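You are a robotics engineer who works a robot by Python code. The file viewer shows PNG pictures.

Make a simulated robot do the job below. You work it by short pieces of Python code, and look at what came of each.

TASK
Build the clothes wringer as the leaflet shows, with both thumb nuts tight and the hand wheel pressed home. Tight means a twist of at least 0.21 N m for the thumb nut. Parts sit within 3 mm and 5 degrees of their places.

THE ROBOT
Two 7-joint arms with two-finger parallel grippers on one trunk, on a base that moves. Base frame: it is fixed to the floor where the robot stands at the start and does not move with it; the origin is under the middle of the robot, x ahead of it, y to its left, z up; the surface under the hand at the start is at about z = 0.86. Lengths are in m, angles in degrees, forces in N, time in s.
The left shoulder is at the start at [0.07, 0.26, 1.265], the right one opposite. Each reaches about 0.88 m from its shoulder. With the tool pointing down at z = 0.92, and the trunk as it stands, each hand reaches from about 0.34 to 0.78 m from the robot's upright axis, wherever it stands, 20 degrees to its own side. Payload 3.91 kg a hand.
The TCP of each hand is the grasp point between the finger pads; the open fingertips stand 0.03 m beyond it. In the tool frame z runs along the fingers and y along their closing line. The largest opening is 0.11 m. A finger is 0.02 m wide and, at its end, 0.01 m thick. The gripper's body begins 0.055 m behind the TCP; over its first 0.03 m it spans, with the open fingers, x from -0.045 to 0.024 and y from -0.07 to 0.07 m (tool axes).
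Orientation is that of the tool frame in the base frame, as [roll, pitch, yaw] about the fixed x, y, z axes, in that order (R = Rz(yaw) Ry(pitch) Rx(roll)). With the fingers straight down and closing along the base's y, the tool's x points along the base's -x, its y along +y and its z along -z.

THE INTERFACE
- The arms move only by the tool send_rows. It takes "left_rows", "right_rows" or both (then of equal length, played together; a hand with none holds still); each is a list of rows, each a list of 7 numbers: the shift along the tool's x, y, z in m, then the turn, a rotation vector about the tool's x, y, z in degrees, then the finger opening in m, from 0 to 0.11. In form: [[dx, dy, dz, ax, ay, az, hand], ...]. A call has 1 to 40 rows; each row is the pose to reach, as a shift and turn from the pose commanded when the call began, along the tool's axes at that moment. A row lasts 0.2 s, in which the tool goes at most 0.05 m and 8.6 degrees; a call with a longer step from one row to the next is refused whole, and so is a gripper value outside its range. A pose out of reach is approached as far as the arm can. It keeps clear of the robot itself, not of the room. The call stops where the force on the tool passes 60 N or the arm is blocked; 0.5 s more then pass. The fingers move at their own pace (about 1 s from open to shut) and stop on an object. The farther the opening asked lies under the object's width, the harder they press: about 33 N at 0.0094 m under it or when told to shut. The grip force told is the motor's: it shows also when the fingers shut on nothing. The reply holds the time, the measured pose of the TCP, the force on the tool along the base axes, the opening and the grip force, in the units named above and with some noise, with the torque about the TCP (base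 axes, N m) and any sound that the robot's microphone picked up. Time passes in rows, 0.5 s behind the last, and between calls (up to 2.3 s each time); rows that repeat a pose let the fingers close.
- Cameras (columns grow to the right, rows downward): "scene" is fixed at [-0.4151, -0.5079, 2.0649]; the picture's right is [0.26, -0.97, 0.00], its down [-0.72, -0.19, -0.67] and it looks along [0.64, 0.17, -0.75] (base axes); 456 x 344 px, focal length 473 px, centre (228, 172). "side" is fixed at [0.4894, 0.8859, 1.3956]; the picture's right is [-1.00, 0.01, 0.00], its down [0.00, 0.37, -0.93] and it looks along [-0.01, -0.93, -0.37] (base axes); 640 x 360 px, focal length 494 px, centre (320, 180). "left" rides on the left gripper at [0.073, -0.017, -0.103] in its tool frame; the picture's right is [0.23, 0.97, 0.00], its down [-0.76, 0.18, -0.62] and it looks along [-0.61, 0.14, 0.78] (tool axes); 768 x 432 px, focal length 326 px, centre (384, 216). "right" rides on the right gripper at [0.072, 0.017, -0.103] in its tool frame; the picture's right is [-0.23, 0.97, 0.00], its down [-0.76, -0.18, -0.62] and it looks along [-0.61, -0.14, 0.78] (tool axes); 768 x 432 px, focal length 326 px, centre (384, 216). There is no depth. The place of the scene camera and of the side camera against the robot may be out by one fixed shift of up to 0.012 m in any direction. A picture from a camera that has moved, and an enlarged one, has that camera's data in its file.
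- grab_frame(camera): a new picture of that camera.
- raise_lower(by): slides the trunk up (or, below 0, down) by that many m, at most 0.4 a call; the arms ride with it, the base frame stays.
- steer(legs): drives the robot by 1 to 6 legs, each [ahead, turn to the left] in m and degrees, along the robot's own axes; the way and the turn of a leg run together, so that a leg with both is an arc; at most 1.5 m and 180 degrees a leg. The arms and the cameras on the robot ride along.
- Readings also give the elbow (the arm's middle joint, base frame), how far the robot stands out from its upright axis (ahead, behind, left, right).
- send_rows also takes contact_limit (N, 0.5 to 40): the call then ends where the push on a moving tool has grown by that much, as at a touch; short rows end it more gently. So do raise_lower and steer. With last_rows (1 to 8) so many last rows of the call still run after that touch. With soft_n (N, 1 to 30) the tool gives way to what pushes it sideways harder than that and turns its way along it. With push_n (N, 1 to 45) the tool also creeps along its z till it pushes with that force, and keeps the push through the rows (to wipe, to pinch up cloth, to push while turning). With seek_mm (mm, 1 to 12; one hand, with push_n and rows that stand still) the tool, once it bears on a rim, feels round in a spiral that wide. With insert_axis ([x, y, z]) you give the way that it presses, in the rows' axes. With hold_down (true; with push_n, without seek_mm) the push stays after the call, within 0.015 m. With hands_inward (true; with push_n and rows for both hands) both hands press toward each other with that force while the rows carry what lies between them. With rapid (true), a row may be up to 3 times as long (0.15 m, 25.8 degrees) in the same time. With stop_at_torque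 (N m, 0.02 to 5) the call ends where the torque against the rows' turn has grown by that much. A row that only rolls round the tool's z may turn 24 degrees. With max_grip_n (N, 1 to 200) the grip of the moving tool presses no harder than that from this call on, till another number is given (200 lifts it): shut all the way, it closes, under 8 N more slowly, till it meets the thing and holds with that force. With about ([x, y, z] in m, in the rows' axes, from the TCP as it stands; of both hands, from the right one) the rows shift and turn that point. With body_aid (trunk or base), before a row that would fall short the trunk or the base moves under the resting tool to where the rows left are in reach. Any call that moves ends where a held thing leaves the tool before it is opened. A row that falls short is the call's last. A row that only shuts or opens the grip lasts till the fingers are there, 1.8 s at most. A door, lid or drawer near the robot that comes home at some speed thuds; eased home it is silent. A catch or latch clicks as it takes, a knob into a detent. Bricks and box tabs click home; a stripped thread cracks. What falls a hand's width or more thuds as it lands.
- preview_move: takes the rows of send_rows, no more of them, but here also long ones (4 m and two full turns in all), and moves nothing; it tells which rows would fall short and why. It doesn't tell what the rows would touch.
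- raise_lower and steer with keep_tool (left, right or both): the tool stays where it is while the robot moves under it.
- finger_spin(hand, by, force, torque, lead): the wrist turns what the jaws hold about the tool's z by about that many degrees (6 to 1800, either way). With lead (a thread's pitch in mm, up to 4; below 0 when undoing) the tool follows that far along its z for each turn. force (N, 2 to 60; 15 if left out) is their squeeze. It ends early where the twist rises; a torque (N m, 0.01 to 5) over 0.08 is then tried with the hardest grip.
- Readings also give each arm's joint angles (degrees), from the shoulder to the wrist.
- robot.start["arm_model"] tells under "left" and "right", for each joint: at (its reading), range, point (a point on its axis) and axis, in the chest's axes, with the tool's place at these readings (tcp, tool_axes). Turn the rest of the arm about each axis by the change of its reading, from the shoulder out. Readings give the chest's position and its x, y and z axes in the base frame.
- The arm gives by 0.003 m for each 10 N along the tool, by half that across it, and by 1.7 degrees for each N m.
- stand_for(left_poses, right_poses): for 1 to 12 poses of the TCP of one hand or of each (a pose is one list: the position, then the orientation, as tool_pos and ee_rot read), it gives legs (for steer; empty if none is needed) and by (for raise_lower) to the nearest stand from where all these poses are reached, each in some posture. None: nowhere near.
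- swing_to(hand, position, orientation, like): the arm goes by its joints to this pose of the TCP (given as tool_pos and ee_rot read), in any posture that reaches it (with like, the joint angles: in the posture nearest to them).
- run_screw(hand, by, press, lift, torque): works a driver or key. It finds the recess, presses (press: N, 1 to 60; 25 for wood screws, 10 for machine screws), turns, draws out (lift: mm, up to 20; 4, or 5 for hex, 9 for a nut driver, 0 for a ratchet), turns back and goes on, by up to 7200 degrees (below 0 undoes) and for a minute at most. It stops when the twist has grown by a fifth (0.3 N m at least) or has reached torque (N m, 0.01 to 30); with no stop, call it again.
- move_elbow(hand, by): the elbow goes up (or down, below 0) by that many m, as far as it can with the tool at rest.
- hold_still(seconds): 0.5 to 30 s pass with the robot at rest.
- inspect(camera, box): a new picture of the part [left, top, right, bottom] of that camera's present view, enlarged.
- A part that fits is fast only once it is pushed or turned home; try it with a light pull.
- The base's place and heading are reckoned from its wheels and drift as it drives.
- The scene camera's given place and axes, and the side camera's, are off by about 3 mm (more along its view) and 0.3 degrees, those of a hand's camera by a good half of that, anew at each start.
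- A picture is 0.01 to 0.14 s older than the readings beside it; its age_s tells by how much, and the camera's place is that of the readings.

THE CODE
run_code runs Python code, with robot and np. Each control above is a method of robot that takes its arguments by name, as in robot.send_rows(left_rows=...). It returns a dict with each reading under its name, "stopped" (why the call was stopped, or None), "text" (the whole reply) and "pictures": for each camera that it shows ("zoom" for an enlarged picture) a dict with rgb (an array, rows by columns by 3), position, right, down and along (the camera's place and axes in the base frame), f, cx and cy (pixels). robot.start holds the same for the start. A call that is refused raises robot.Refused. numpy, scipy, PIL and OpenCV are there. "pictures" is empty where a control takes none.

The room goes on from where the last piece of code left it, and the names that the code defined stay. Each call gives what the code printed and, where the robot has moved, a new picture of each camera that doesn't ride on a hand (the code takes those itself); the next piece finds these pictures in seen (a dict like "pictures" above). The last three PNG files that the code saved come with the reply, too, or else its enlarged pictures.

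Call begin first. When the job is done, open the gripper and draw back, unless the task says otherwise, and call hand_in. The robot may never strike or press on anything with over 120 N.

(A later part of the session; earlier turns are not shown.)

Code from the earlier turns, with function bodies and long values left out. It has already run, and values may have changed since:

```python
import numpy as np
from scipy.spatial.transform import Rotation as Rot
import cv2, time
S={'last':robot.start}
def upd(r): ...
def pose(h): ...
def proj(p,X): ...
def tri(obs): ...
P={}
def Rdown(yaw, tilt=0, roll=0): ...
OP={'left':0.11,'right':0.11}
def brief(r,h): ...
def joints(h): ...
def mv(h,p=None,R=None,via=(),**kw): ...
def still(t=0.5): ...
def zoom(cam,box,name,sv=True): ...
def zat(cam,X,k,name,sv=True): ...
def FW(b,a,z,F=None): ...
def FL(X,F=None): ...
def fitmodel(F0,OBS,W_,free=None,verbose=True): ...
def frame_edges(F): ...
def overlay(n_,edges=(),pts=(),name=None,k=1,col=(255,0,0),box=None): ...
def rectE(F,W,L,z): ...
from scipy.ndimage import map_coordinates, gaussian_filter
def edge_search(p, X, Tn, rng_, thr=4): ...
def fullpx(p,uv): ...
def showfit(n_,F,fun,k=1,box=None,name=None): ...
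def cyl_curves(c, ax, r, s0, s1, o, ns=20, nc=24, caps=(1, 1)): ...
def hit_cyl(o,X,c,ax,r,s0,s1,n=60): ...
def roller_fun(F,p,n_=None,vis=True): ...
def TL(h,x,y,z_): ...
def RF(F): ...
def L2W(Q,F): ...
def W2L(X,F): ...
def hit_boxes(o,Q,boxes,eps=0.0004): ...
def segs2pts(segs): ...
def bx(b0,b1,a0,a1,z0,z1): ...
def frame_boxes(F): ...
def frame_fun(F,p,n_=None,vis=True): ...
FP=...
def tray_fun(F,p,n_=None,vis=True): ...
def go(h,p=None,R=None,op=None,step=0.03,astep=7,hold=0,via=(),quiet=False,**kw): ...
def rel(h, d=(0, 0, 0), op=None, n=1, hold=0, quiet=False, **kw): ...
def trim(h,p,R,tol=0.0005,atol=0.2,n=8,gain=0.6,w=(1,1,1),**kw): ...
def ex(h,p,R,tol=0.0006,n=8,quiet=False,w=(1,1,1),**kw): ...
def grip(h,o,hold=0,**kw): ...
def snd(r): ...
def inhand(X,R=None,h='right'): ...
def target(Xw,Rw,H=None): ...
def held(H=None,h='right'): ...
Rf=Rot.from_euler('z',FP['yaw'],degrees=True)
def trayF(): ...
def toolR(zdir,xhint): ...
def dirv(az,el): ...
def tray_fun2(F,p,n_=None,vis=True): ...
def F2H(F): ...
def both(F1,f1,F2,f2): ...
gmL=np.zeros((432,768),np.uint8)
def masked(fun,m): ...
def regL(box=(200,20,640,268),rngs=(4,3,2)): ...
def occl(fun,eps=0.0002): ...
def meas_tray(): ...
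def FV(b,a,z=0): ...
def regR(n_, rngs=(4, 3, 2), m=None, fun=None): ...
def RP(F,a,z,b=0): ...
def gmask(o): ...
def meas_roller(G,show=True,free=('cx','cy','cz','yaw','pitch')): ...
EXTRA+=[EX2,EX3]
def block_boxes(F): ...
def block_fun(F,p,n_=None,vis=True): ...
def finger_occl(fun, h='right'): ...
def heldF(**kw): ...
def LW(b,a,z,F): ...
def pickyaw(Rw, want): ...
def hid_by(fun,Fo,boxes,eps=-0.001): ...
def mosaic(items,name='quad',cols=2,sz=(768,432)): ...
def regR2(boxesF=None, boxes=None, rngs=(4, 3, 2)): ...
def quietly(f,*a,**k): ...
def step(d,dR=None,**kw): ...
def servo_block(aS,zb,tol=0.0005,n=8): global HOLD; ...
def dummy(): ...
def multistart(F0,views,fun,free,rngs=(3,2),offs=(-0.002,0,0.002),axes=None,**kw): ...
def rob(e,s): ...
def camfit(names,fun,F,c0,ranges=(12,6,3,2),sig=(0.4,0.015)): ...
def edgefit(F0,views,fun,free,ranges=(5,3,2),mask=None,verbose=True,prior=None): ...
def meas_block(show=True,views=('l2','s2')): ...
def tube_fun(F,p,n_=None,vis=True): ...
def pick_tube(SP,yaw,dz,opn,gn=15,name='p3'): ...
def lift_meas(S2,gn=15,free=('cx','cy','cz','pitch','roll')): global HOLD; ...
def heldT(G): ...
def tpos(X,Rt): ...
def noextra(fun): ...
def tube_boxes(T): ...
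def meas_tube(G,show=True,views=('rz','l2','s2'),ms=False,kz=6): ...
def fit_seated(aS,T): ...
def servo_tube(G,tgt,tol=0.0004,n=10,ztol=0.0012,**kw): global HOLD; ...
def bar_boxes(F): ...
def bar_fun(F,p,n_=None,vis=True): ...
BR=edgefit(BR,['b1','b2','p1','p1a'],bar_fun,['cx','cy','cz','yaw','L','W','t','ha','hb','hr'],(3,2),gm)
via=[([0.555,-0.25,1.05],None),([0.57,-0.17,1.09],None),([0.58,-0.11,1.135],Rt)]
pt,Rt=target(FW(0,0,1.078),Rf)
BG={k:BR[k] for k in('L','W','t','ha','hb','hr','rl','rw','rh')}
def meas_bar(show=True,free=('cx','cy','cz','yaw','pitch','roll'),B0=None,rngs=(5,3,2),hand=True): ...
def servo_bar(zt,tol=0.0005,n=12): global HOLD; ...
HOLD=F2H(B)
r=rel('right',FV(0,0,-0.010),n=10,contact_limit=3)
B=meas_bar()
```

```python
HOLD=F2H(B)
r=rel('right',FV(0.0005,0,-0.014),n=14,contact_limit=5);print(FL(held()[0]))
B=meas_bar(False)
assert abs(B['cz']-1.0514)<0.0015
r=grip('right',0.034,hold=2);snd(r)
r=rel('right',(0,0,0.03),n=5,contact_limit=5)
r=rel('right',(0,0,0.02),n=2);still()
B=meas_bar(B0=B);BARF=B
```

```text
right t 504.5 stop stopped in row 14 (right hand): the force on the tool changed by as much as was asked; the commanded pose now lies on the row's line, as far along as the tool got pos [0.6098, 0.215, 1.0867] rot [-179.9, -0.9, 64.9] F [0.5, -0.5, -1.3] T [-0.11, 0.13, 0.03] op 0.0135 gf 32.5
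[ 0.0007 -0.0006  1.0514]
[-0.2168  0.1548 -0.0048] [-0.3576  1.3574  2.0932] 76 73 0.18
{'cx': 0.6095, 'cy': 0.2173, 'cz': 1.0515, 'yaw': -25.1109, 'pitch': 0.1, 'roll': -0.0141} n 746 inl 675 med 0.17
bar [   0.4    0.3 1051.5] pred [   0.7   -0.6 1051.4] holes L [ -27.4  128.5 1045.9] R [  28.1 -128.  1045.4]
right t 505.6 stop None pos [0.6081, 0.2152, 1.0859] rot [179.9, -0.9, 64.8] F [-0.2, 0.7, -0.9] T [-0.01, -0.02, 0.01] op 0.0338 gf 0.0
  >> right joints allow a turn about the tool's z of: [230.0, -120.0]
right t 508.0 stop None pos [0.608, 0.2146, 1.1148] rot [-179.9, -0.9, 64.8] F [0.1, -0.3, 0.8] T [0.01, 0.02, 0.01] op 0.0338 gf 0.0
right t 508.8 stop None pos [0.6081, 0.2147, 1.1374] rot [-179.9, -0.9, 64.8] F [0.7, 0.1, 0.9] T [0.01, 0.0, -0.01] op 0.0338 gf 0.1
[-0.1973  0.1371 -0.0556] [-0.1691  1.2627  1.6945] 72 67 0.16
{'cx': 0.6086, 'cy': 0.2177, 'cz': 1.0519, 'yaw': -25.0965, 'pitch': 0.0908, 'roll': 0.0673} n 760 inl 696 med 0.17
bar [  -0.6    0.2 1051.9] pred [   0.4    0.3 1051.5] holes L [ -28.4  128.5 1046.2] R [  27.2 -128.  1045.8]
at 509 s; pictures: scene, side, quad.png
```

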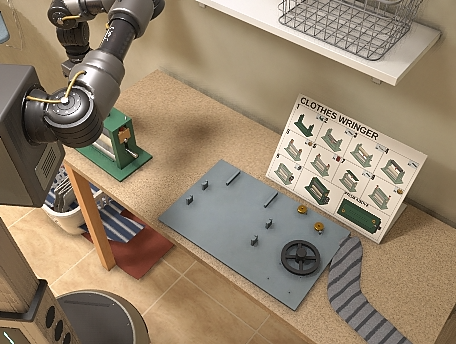

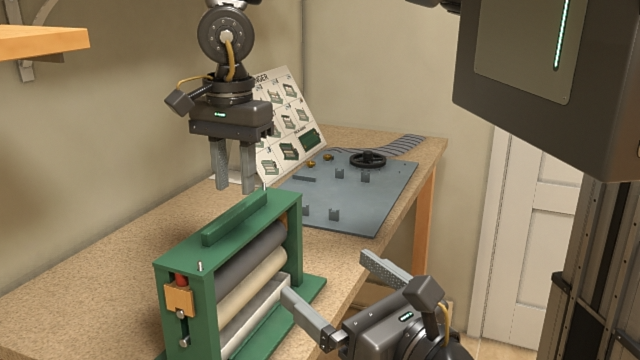

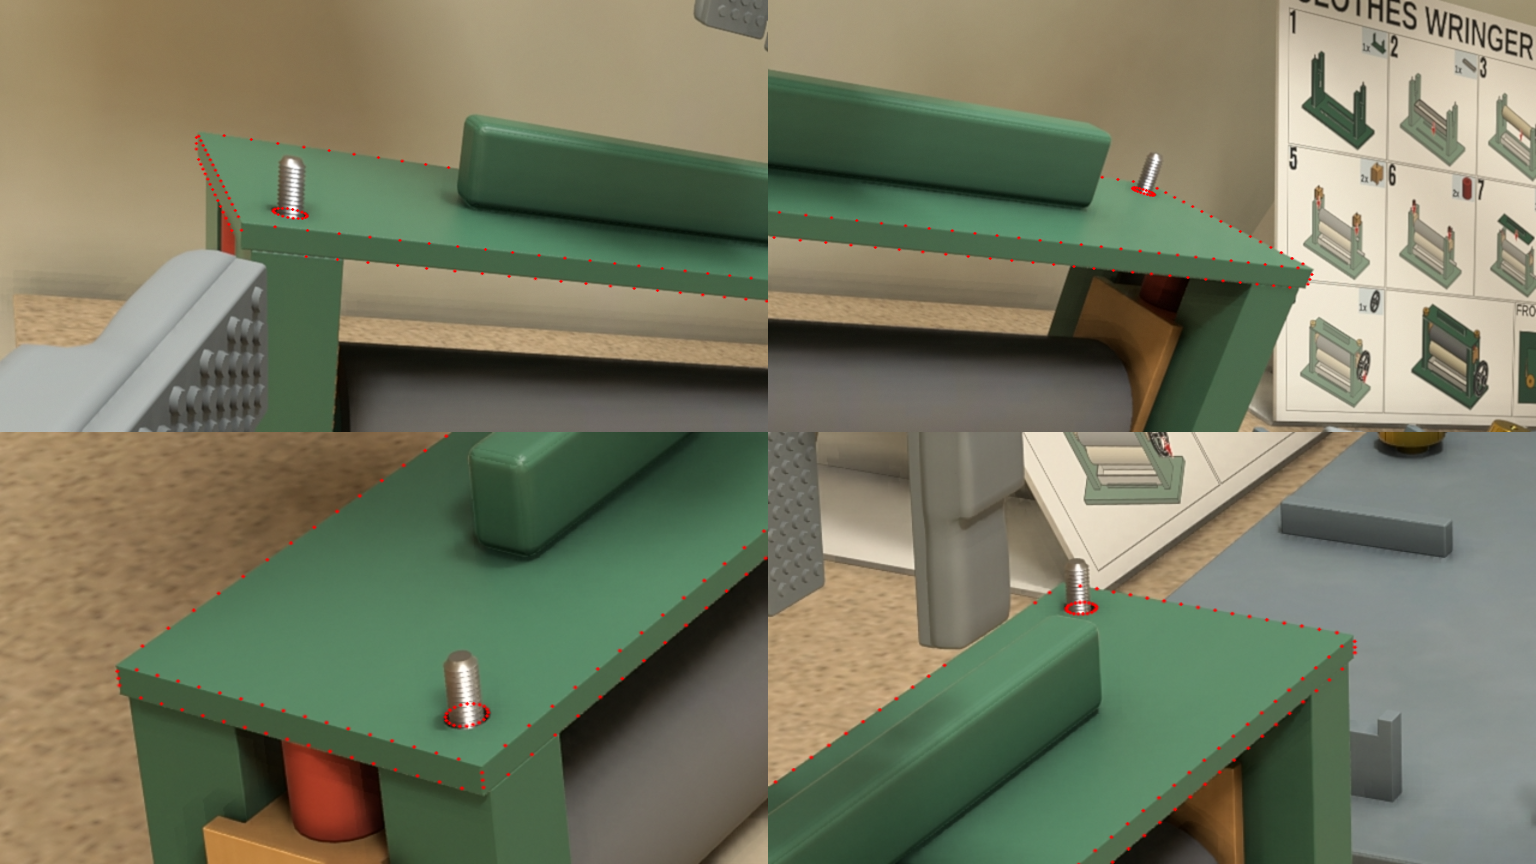

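```python
EXTRA.append(bx(-0.0405,0.0395,-0.140,0.1405,1.0457,1.0517));EXTRA.append(bx(-0.007,0.007,-0.079,0.079,1.05,1.073))
frame_only=frame_fun
def frame_fun(F,p,n_=None,vis=True):
    A=frame_only(F,p,n_,vis);X,T,V=bar_fun(BARF,p,n_,vis)
    X,T=X[:-40],T[:-40]
    if vis:V=V[:-40]&~hit_boxes(W2L(p['position'],FP),W2L(X,FP),frame_boxes(FP),0.0004)
    return np.vstack([A[0],X]),np.vstack([A[1],T]),(np.r_[A[2],V] if vis else None)
regL();showfit('l1',FP,masked(frame_fun,gmL),1.5)
zat('left',FW(-0.028,0.128,1.057),6,'st',False)
r=mv('right',[0.505,-0.508,0.97],Rdown(157),op=0.06,via=[([0.58,-0.05,1.135],Rdown(200)),([0.55,-0.2,1.05],Rdown(170)),([0.51,-0.40,1.0],None)]);still();print(joints('right'))
zat('right',[0.505,-0.507,0.88],4,'n1')
r=mv('right',[0.500,-0.508,0.96],Rdown(67));still();print(joints('right'))
zat('right',[0.505,-0.507,0.88],4,'n2');
```

```text
[-0.1887  0.0669 -0.129 ] [0.3838 1.4195 1.3636] 211 203 0.2
right t 515.1 stop None pos [0.5077, -0.511, 0.9707] rot [179.7, -0.2, -22.4] F [0.5, 0.0, 0.5] T [0.0, -0.02, -0.01] op 0.0596 gf 0.2
[  78.8   82.3 -124.2   52.8  -50.3   23.7  -78.2]
right t 518.6 stop None pos [0.4998, -0.5068, 0.961] rot [179.8, 0.0, -113.4] F [0.1, -0.1, 0.2] T [0.03, 0.01, 0.0] op 0.0596 gf 0.0
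[  64.1   83.2 -107.3   53.1  -51.8   21.6   10.8]
at 519 s; pictures: scene, side, l1o.png, n1.png, n2.png
```

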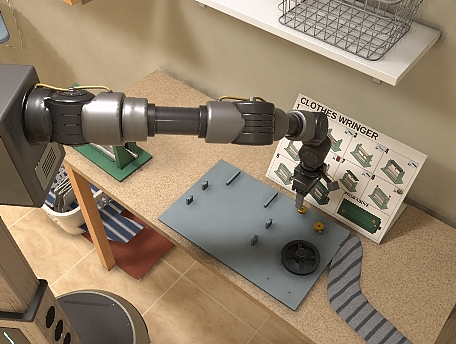

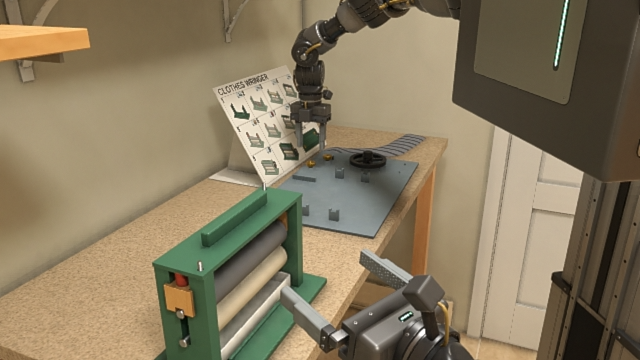

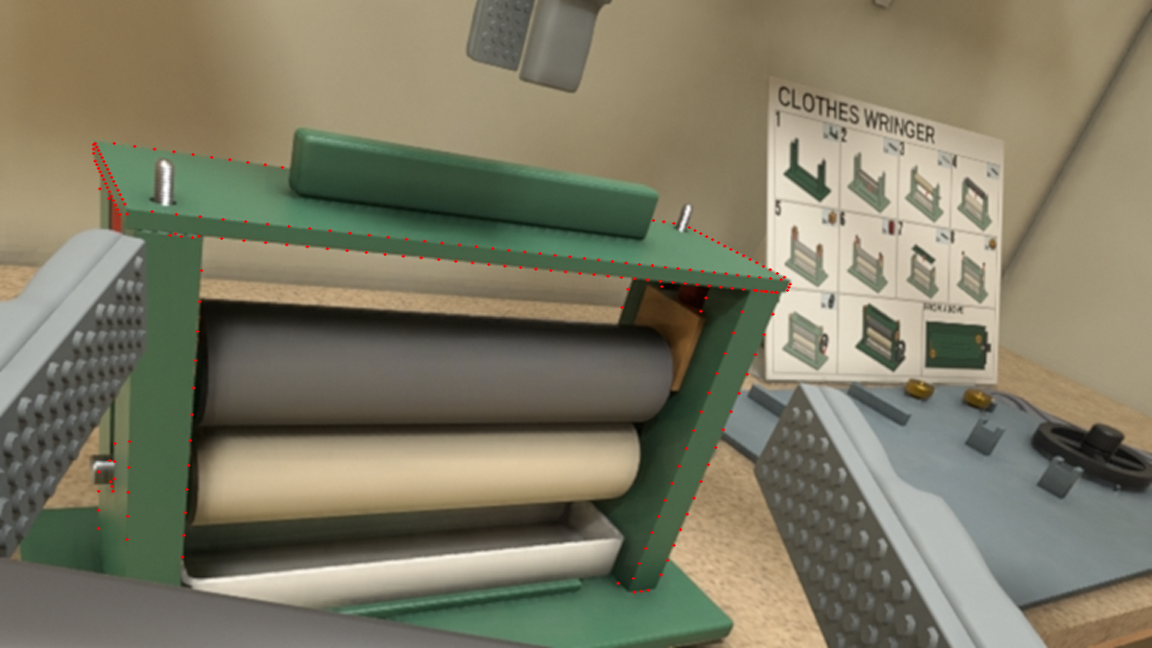

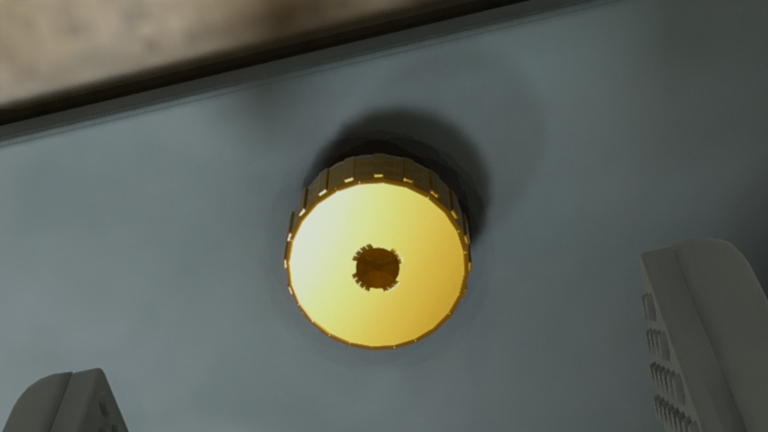

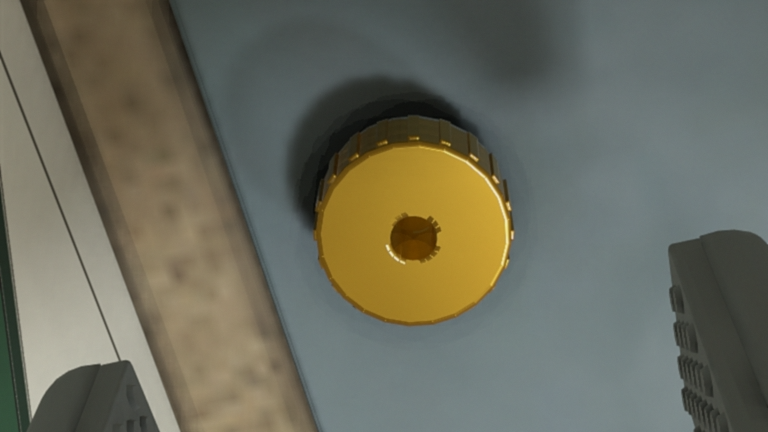

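```python
X,e=tri([(P['n1'],377,268),(P['n2'],414,238)]);print(X,e)
NT=dict(cx=X[0],cy=X[1],cz=X[2],R=0.0138,r=0.0032,H=0.011,pitch=0,roll=0)
for n_ in('n1','n2'):N1=edgefit(NT,[n_],tube_fun,['cx','cy','R','r','H'],(4,3,2))
zat('side',[0.48,-0.53,0.88],12,'n3',False);zat('left',[0.48,-0.53,0.88],10,'n4',False)
mosaic([('n2',N1,tube_fun),('n3',N1,tube_fun),('n4',N1,tube_fun),('st',None,None)])
```

```text
[ 0.5015 -0.5038  0.887 ] [0.0005, 0.0005]
{'cx': 0.5014, 'cy': -0.5032, 'R': 0.0133, 'r': 0.0039, 'H': 0.0124} n 102 inl 77 med 0.21
{'cx': 0.5019, 'cy': -0.5042, 'R': 0.0137, 'r': 0.0035, 'H': 0.012} n 102 inl 80 med 0.24
at 519 s; pictures: quad.png
```

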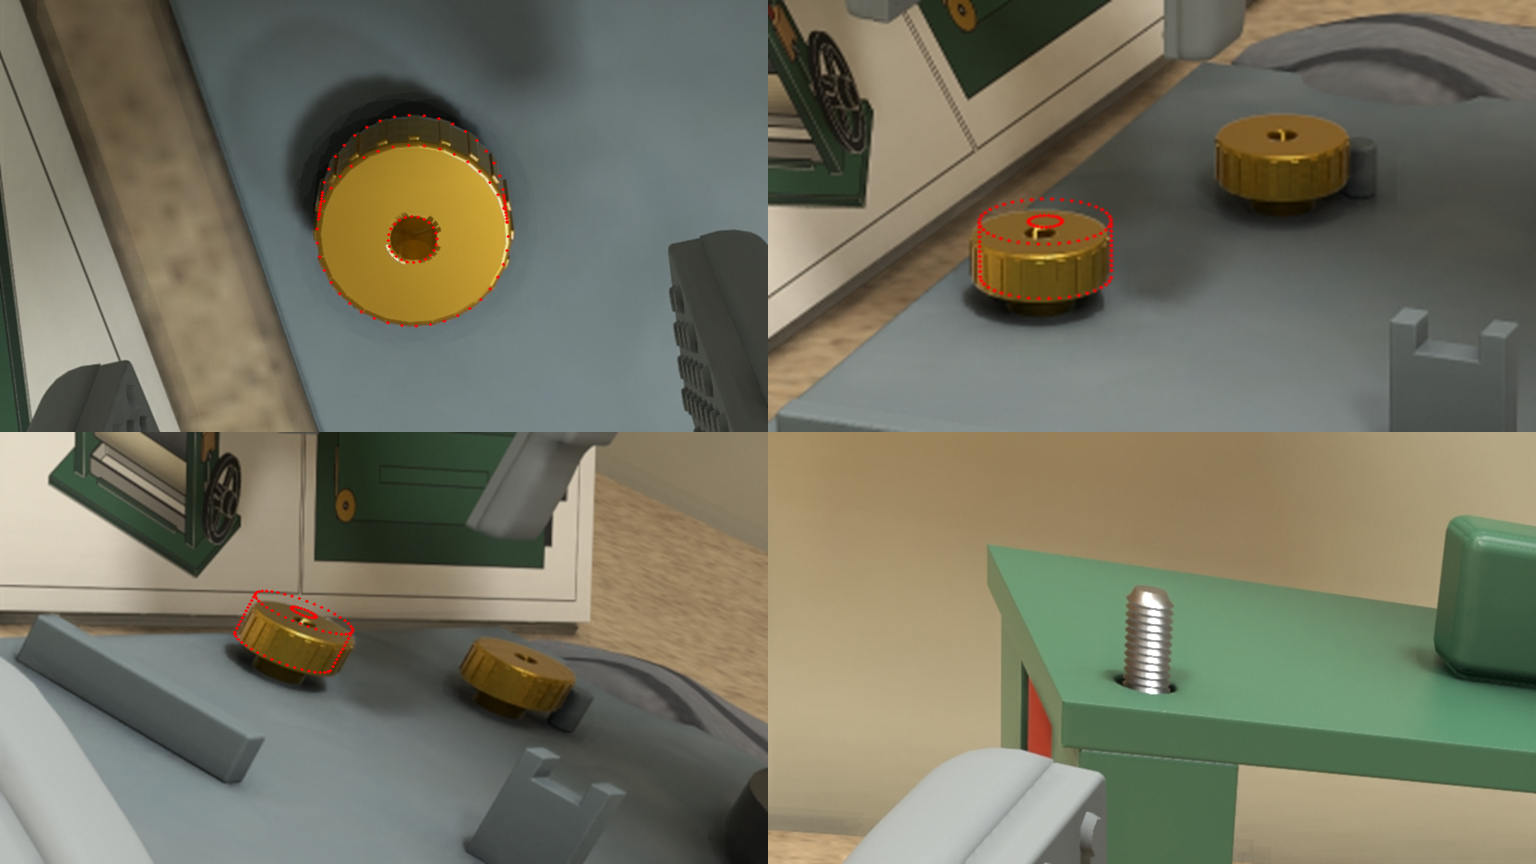

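```python
NT=dict(cx=0.5018,cy=-0.5041,cz=0.8862,R=0.0139,r=0.0034,H=0.0112,pitch=0,roll=0)
def center_on(G,yaw,dz,opn,tolx=0.0004):
    Rg=Rdown(yaw)
    ex('right',[G['cx'],G['cy'],G['cz']+0.045],Rg,op=opn,n=2)
    zat('right',[G['cx'],G['cy'],G['cz']-0.005],4,'p3',False)
    G1=edgefit(G,['p3'],finger_occl(tube_fun),['cx','cy'],(8,5,3,2))
    r=ex('right',[G1['cx'],G1['cy'],G['cz']+dz],Rg,contact_limit=4,step=0.01,n=3);assert not r['stopped']
    for i in range(6):
        zat('right',[G['cx'],G['cy'],G['cz']-0.005],4,'p3b',False)
        G2=quietly(edgefit,G1,['p3b'],finger_occl(tube_fun),['cx','cy'],(8,5,3,2));d=inhand([G2['cx'],G2['cy'],G2['cz']])[0]
        print(i,'in tool axes',np.round(d*1000,2),S['log'][-30:].strip())
        if abs(d[0])<tolx and abs(d[1])<0.001 and abs(d[2]-dz)<0.001:break
        r=step(pose('right')[1].apply(d-[0,0,dz])*0.6,contact_limit=4)
    return G1,G2
N1,N2=center_on(NT,67,0.0175,0.044)
mosaic([('p3',N1,finger_occl(tube_fun)),('p3b',N2,finger_occl(tube_fun))]);zat('side',[0.50,-0.504,0.885],10,'n3')
```

```text
right t 521.4 stop None pos [0.501, -0.5031, 0.9315] rot [-179.8, -0.2, -113.2] F [-0.1, -0.5, -0.2] T [-0.01, -0.01, -0.02] op 0.0437 gf 0.0
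   err mm [-0.8  1.   0.3]
{'cx': 0.5013, 'cy': -0.5034} n 102 inl 85 med 0.37
right t 525.0 stop None pos [0.5028, -0.5022, 0.9039] rot [-180.0, -0.3, -113.3] F [-0.5, 0.1, -0.7] T [-0.01, -0.03, 0.0] op 0.0437 gf 0.1
   err mm [1.48 1.19 0.2 ]
0 in tool axes [ 0.17  0.87 17.7 ] 0.5021} n 102 inl 73 med 0.33
at 525 s; pictures: scene, side, quad.png, n3.png
```

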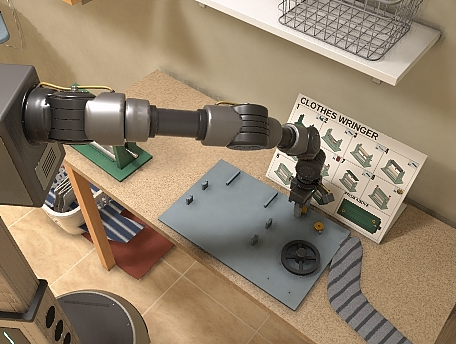

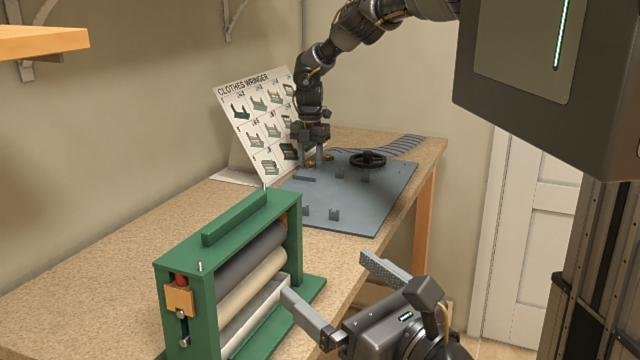

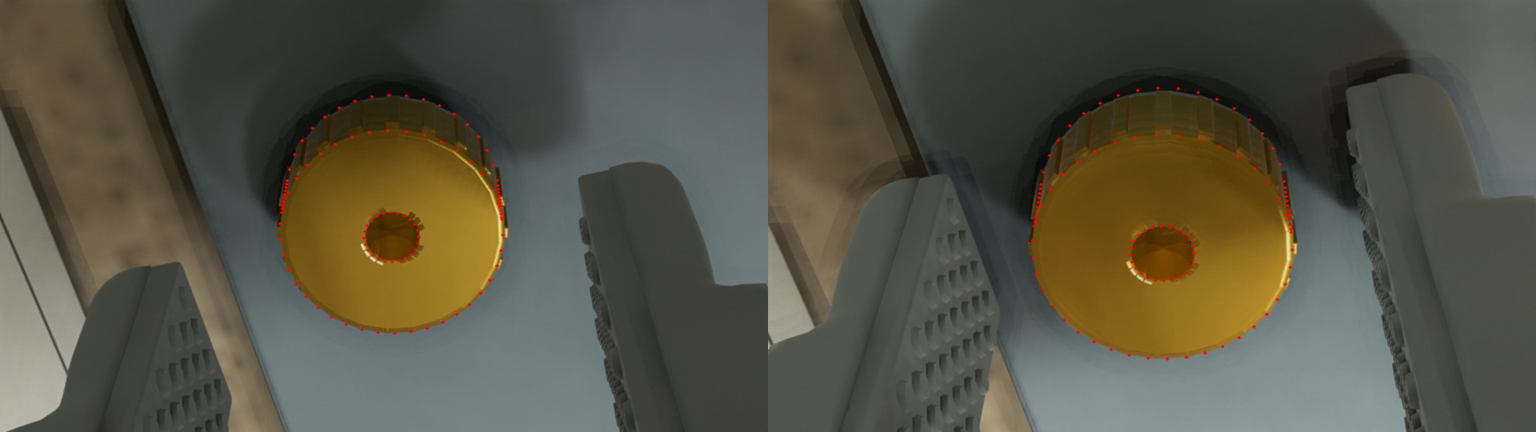

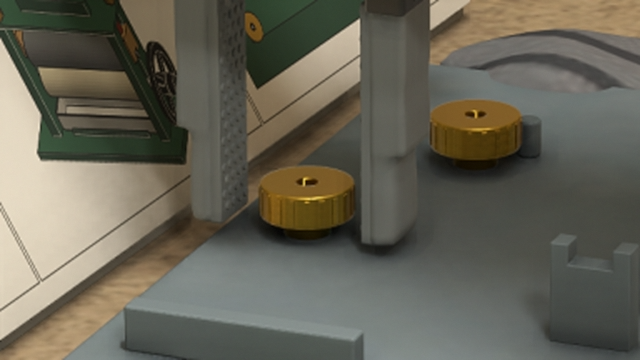

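```python
T1=lift_meas(N2,gn=20);print(joints('right'))
Rt=Rdown(155);stL=np.array([-0.028,0.1282])
r=mv('right',[0.58,-0.05,1.135],Rt,via=[([0.50,-0.38,1.03],Rdown(100)),([0.55,-0.17,1.07],Rt)]);snd(r)
r=mv('right',tpos(FW(*stL,1.12),Rt),Rt,via=[(FW(0,0,1.14),None)]);print(joints('right'))
ex('right',tpos(FW(*stL,1.088),Rt),Rt,n=2,step=0.01,contact_limit=3)
T=meas_tube(NT,True)
```

```text
right t 526.4 stop None pos [0.5011, -0.5025, 0.9042] rot [-180.0, -0.2, -113.3] F [-0.9, -0.5, 0.3] T [0.0, 0.02, -0.02] op 0.0263 gf 19.4
  >> right joints allow a turn about the tool's z of: [220.0, -200.0]
[-0.0007  0.      0.018 ]
right t 527.9 stop None pos [0.5016, -0.5041, 0.9283] rot [-180.0, -0.2, -113.3] F [-1.1, 0.9, -0.1] T [-0.01, 0.02, 0.03] op 0.0263 gf 19.1
right t 529.2 stop None pos [0.5012, -0.5037, 1.0066] rot [179.8, 0.1, -112.9] F [-0.7, -0.6, -0.5] T [-0.01, 0.03, -0.01] op 0.0263 gf 19.0
  >> right joints allow a turn about the tool's z of: [160.0, -180.0]
{'cx': 0.5033, 'cy': -0.5031, 'cz': 0.985, 'pitch': 1.2437, 'roll': -0.3322} n 66 inl 56 med 0.21
[-0.0014 -0.0018  0.0213] [ 0.0205  0.0004 -0.9998]
[  69.7   87.  -100.8   56.1  -63.1   15.9    5.4]
right t 533.8 stop None pos [0.5814, -0.05, 1.1332] rot [179.9, -0.3, -25.2] F [-1.0, 1.4, -0.2] T [-0.04, -0.01, -0.02] op 0.0263 gf 19.1
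  >> right joints allow a turn about the tool's z of: [160.0, -180.0]
right t 537.3 stop None pos [0.638, 0.3437, 1.1401] rot [-179.9, 0.3, -25.0] F [-0.2, -0.7, -1.1] T [0.02, 0.02, 0.01] op 0.0263 gf 18.9
[ 104.4   -5.2 -111.9   78.1  -69.8   19.    28.5]
right t 540.6 stop None pos [0.6378, 0.3418, 1.1109] rot [-180.0, 0.0, -24.9] F [0.7, 0.3, -0.1] T [0.02, 0.01, -0.02] op 0.0263 gf 19.1
   err mm [-0.67 -1.21  1.63]
[-0.0035 -0.0243  0.0509] [-1.3377  0.8636  0.0495] 55 55 0.12
[-0.1946  0.0578 -0.1168] [0.4754 1.3497 1.301 ] 213 206 0.17
{'cx': 0.6377, 'cy': 0.3444, 'cz': 1.0906, 'pitch': 0.4972, 'roll': 1.1097} n 181 inl 92 med 0.69
top [ -27.8  127.3 1090.6] bottom [ -28.1  127.3 1079.4] pred [ -28.1  126.8 1089.6]
at 541 s; pictures: scene, side, p4o.png, quad.png
```

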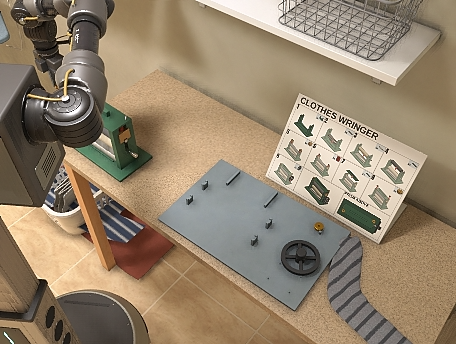

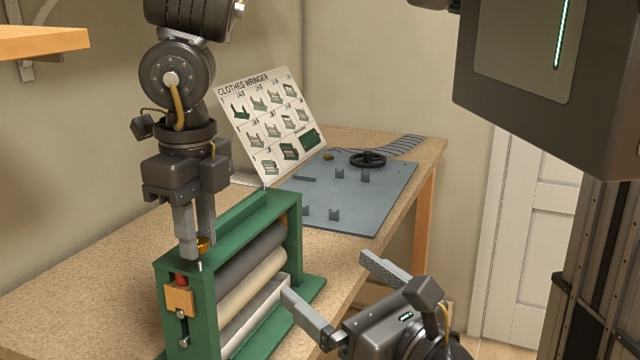

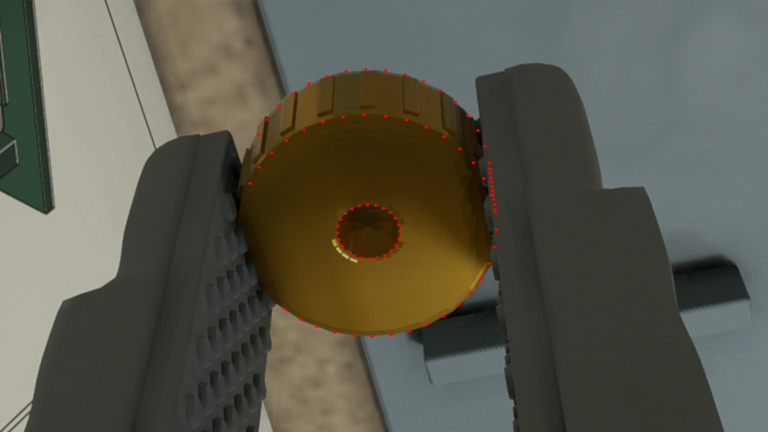

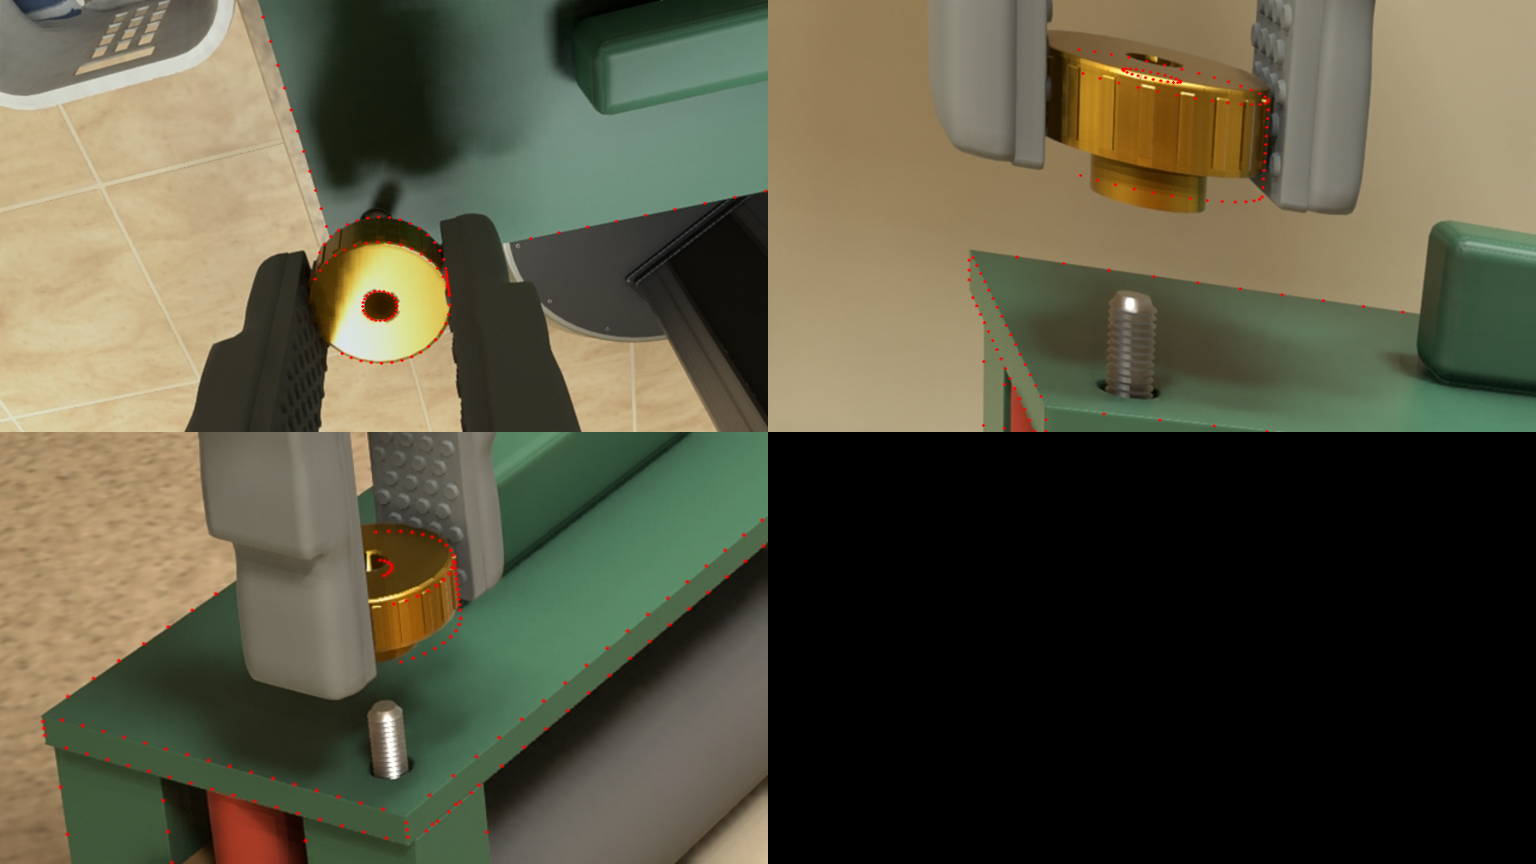

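```python
def nut_fun(F,p,n_=None,vis=True):
    ax=RF({**F,'yaw':0}).apply([0,0,1]);c=np.array([F['cx'],F['cy'],F['cz']]);o=p['position']
    A=cyl_curves(c,ax,F['R']-0.0003,-F['Hd'],0,o,0,40);A2=cyl_curves(c,ax,F['R'],-F['Hd'],0,o,8,0,(0,0))
    B=cyl_curves(c,ax,F['r'],-F['H'],0,o,0,20,(0,1));C=cyl_curves(c,ax,F['Rc'],-F['H'],-F['Hd'],o,6,40,(1,0))
    VC=C[2]&~hit_cyl(o,C[0],c,ax,F['R']*1.04,-F['Hd'],0,600) if vis else C[2]
    return np.vstack([A[0],A2[0],B[0],C[0]]),np.vstack([A[1],A2[1],B[1],C[1]]),np.r_[A[2],A2[2],B[2]&((o-c)@ax>0),VC]
N0=dict(T);N0.update(cz=T['cz']+0.0017,Hd=0.0095,H=0.0145,Rc=0.0065,r=0.0032,R=0.0138,pitch=0,roll=0)
fnN=occl(finger_occl(nut_fun))
Nf=edgefit(N0,['l2','s2'],fnN,['cx','cy','cz','pitch','roll','R','Hd','H','Rc','r'],(5,3,2,1.5),prior=dict(pitch=1,roll=1))
print(FL(L2W([0,0,-Nf['H']],Nf)),inhand([Nf['cx'],Nf['cy'],Nf['cz']])[0])
def stud_fun(F,p,n_=None,vis=True):
    c=np.array([F['cx'],F['cy'],F['cz']]);o=p['position'];ax=np.array([0,0,1.])
    A=cyl_curves(c,ax,F['R'],-0.0105,-0.002,o,12,0,(0,0));B=cyl_curves(c,ax,F['r'],-0.001,0,o,0,20,(0,1))
    return np.vstack([A[0],B[0]]),np.vstack([A[1],B[1]]),np.r_[A[2],B[2]]
X=FW(*stL,1.0635);St=edgefit(dict(cx=X[0],cy=X[1],cz=X[2],R=0.0029,r=0.0019),['l2','s2'],stud_fun,['cx','cy','cz','R','r'],(2,1.5));print(FL([St['cx'],St['cy'],St['cz']]))
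mosaic([(n_,Nf,both(Nf,fnN,St,stud_fun)) for n_ in('rz','l2','s2')])
```

```text
{'cx': 0.6382, 'cy': 0.3438, 'cz': 1.0923, 'pitch': 0.0622, 'roll': 0.2831, 'R': 0.0144, 'Hd': 0.0101, 'H': 0.016, 'Rc': 0.0069, 'r': 0.0033} n 144 inl 127 med 0.08
[-0.0272  0.127   1.0763] [-0.0004 -0.002   0.0186]
{'cx': 0.6377, 'cy': 0.3457, 'cz': 1.0643, 'R': 0.0029, 'r': 0.0021} n 86 inl 80 med 0.11
[-0.0283  0.1285  1.0643]
at 541 s; pictures: quad.png
```

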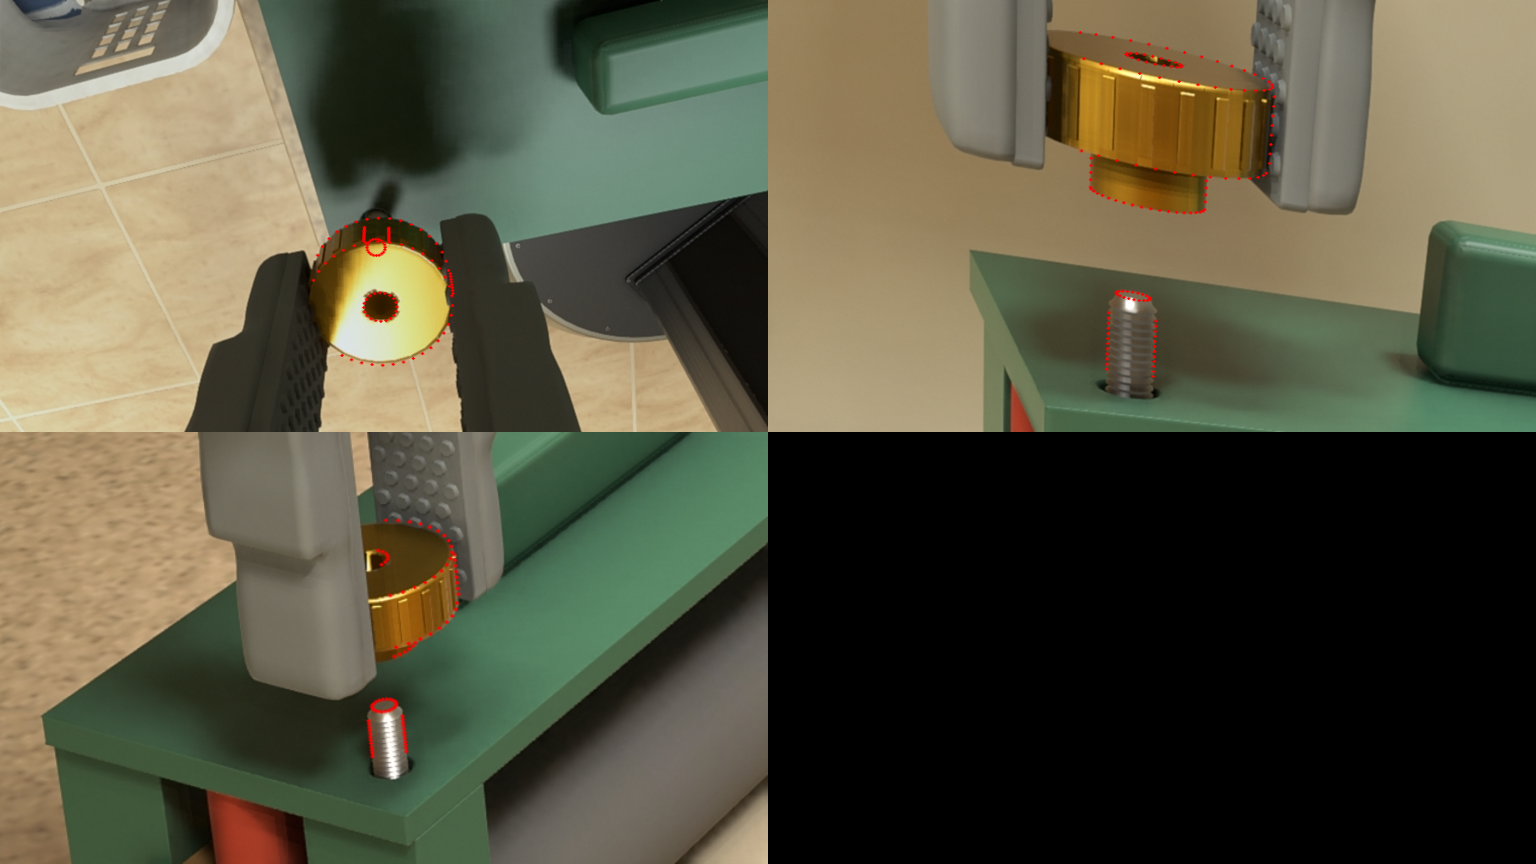

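```python
NG=dict(R=0.0143,Hd=0.0101,H=0.016,Rc=0.0069,r=0.0033)
HOLD=F2H({**Nf,'yaw':0})
def meas_nut(show=False,T0=None,st=None,views=('l2','s2'),hand=True):
    if T0 is None:T0=heldT(NG);T0.update(NG)
    X=np.array([T0['cx'],T0['cy'],T0['cz']-0.014]);regL()
    zat('left',X,6,'l2',False);zat('side',X,6,'s2',False)
    if 'rz' in views:regR2({**T0,'yaw':0},tube_boxes(T0))
    fn=finger_occl(nut_fun) if hand else nut_fun
    fn=occl(fn)
    T=edgefit(T0,list(views),fn,['cx','cy','cz','pitch','roll'],(6,4,2,1.5),prior=dict(pitch=0.5,roll=0.5));T['yaw']=0
    print('nut bottom',np.round(FL(L2W([0,0,-T['H']],T))*1000,2),'in tool',np.round(inhand([T['cx'],T['cy'],T['cz']])[0]*1000,2))
    if show:mosaic([(n_,T,fn) for n_ in views])
    return T
def spin_rows(deg,stepdeg=12,dz_per_turn=0):
    n=int(np.ceil(abs(deg)/stepdeg));return [[0,0,dz_per_turn*deg/360*(i+1)/n,0,0,deg*(i+1)/n,OP['right']] for i in range(n)]
for k in range(2):
    r=upd(robot.send_rows(right_rows=spin_rows(-90)));still();brief(r,'right');print(joints('right'))
    T=meas_nut(k==1)
```

```text
right t 542.6 stop None pos [0.6382, 0.3427, 1.1084] rot [179.9, 0.1, 65.2] F [-0.2, -0.8, -0.5] T [-0.02, -0.01, 0.0] op 0.0263 gf 19.5
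[ 107.6   -8.4 -125.3   81.1  -54.9   22.6  -54.4]
[-0.1781  0.0885 -0.1148] [0.2441 1.4546 1.3015] 211 201 0.18
{'cx': 0.6387, 'cy': 0.3418, 'cz': 1.0892, 'pitch': -0.2723, 'roll': 0.0109} n 83 inl 74 med 0.17
nut bottom [ -25.77  125.39 1073.17] in tool [-0.21  1.78 19.73]
right t 545.2 stop None pos [0.637, 0.3428, 1.109] rot [179.8, 0.2, 155.0] F [-0.6, -0.2, -0.3] T [0.02, 0.0, 0.02] op 0.0263 gf 19.1
[ 108.7   -8.6 -126.7   81.8  -52.8   23.3 -143.3]
[-0.1767  0.0587 -0.12  ] [0.5137 1.5269 1.1825] 212 204 0.2
{'cx': 0.6362, 'cy': 0.3431, 'cz': 1.0918, 'pitch': 0.227, 'roll': -0.3305} n 115 inl 86 med 0.39
nut bottom [ -28.58  125.67 1075.79] in tool [ 1.65  0.54 17.41]
at 546 s; pictures: scene, side, quad.png
```

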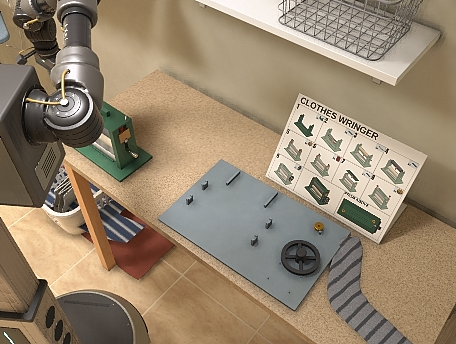

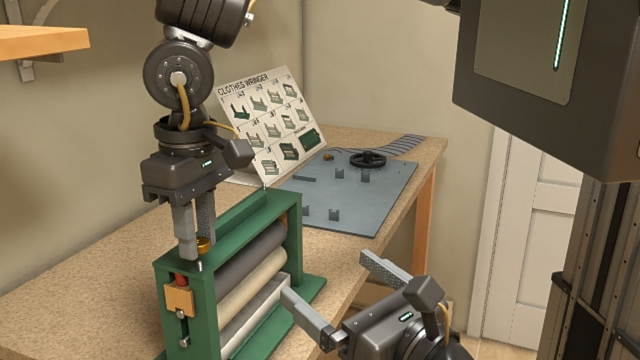

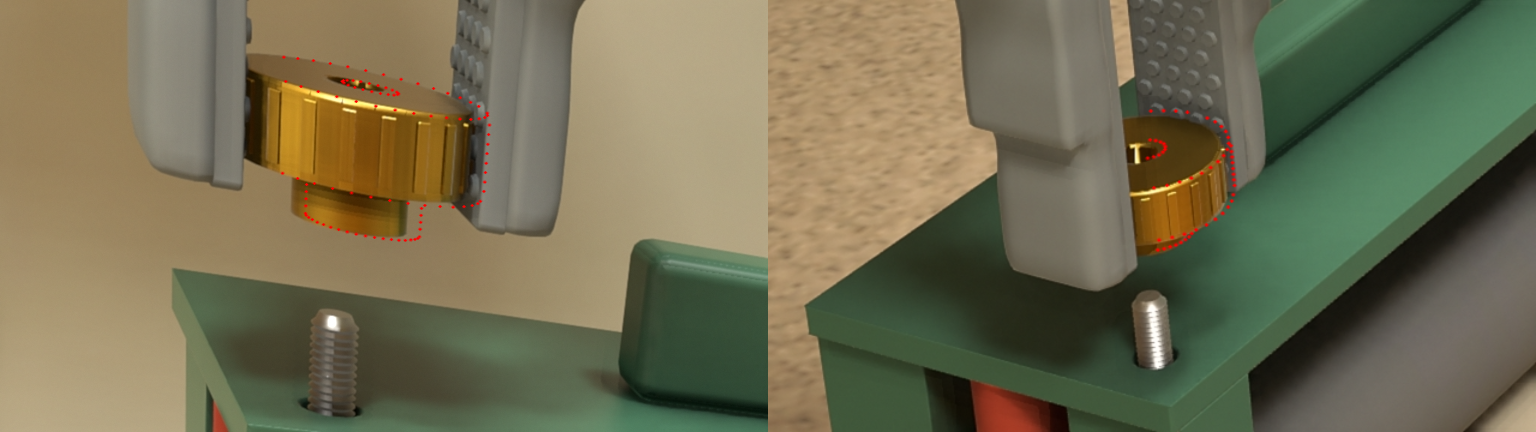

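```python
def edge_score(p,X,Tn,V):
    if '_f' not in p:p['_f']=gaussian_filter(np.asarray(p['rgb']).astype(np.float32),(0.7,0.7,0))
    if '_g' not in p:
        f=gaussian_filter(p['_f'],(1.2,1.2,0));p['_g']=(np.gradient(f,axis=1),np.gradient(f,axis=0))
    gx,gy=p['_g'];X=X[V];Tn=Tn[V]
    if len(X)==0:return 0
    uv=proj(p,X);t=proj(p,X+Tn*1e-4)-uv;t/=np.linalg.norm(t,axis=1,keepdims=True)+1e-12
    q=np.round(uv-0.5).astype(int);k=(q[:,0]>=0)&(q[:,1]>=0)&(q[:,0]<gx.shape[1])&(q[:,1]<gx.shape[0]);q=q[k];t=t[k]
    g=-gx[q[:,1],q[:,0]]*t[:,1:2]+gy[q[:,1],q[:,0]]*t[:,0:1]
    return np.minimum(np.linalg.norm(g,axis=1),8).sum()
def gridfit(F0,views,fun,span=0.003,st=0.0005,zspan=None):
    pre=[(P[n_],*fun(F0,P[n_],n_)) for n_ in views];g=np.arange(-span,span+1e-9,st);gz=g if zspan is None else np.arange(-zspan,zspan+1e-9,st);best=(-1,None)
    for dx in g:
        for dy in g:
            for dz in gz:
                d=np.array([dx,dy,dz]);s_=sum(edge_score(p,X+d,T,V) for p,X,T,V in pre)
                if s_>best[0]:best=(s_,d)
    F=dict(F0);F['cx']+=best[1][0];F['cy']+=best[1][1];F['cz']+=best[1][2];return F
def meas_nut(show=False,T0=None,views=('l2','s2'),hand=True,grid=True):
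    if T0 is None:T0=heldT(NG);T0.update(NG)
    X=np.array([T0['cx'],T0['cy'],T0['cz']-0.014]);regL()
    zat('left',X,6,'l2',False);zat('side',X,6,'s2',False)
    if 'rz' in views:regR2({**T0,'yaw':0},tube_boxes(T0))
    fn=occl(finger_occl(nut_fun) if hand else nut_fun)
    if grid:T0=gridfit(T0,views,fn)
    T=edgefit(T0,list(views),fn,['cx','cy','cz','pitch','roll'],(3,2,1.5),prior=dict(pitch=0.5,roll=0.5));T['yaw']=0
    print('nut bottom',np.round(FL(L2W([0,0,-T['H']],T))*1000,2),'in tool',np.round(inhand([T['cx'],T['cy'],T['cz']])[0]*1000,2))
    if show:mosaic([(n_,T,fn) for n_ in views])
    return T
t=time.time();T=meas_nut(True);print(time.time()-t)
```

```text
[-0.1793  0.0609 -0.1139] [0.4852 1.5153 1.1692] 212 203 0.19
{'cx': 0.6373, 'cy': 0.3444, 'cz': 1.0918, 'pitch': 0.2437, 'roll': -0.064} n 149 inl 138 med 0.14
nut bottom [ -28.2   127.31 1075.82] in tool [ 1.19  2.21 17.39]
6.9560253620147705
at 546 s; pictures: quad.png
```

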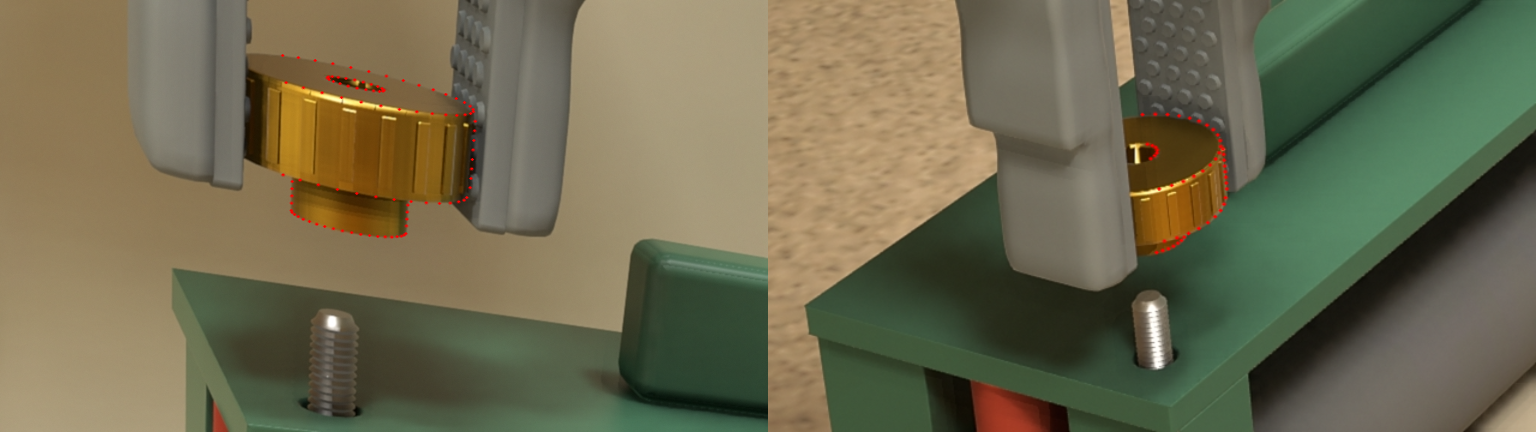

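```python
def servo_nut(tgt,tol=0.0003,n=12,ztol=0.0008,**kw):
    global HOLD
    for i in range(n):
        T=quietly(meas_nut,False,**kw);HOLD=F2H(T);e=np.array(tgt)-FL(L2W([0,0,-T['H']],T))
        print(i,'err',np.round(e*1000,2),'tilt',round(T['pitch'],2),round(T['roll'],2),'F',S['last']['right_force'])
        if np.abs(e[:2]).max()<tol and abs(e[2])<ztol:break
        e[2]*=1.1 if abs(e[2])>0.004 else (0.7 if abs(e[2])>0.0006 else 0)
        r=step(FV(*e)*0.7,contact_limit=3)
        if r['stopped']:print(r['stopped'])
    return T
HOLD=F2H(T);sL=FL([St['cx'],St['cy'],St['cz']])
T=servo_nut([sL[0],sL[1],1.0655])
r=rel('right',FV(0,0,-0.006),n=12,contact_limit=2.5);snd(r);print(FL(held()[0]))
T=meas_nut(True)
```

```text
0 err [ -0.09   1.23 -10.29] tilt 0.3 0.1 F [-0.9, 0.4, -0.5]
1 err [ 0.73  0.47 -2.12] tilt 0.35 0.22 F [1.4, 0.3, -0.4]
2 err [-0.29  0.32 -0.54] tilt 0.39 0.32 F [-0.4, -0.9, 0.1]
3 err [ 0.05 -0.55 -1.16] tilt 0.37 0.28 F [-0.2, -1.1, 0.3]
4 err [ 0.18  0.47 -0.92] tilt 0.43 0.29 F [0.8, 0.1, -0.1]
5 err [0.03 0.28 0.51] tilt 0.48 0.33 F [0.2, 0.2, -0.1]
right t 551.6 stop None pos [0.6393, 0.3425, 1.0936] rot [179.8, 0.2, 155.0] F [-0.4, -0.1, -0.5] T [-0.02, 0.02, 0.01] op 0.0263 gf 19.3
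  >> right joints allow a turn about the tool's z of: [330.0, -40.0]
[-0.0261  0.128   1.0755]
[-0.1555  0.1244 -0.101 ] [0.0318 1.5764 1.4413] 195 185 0.2
{'cx': 0.6373, 'cy': 0.3455, 'cz': 1.0756, 'pitch': 0.4852, 'roll': 0.2883} n 156 inl 142 med 0.12
nut bottom [ -28.77  128.25 1059.64] in tool [ 3.12  1.77 17.96]
at 552 s; pictures: scene, side, quad.png
```

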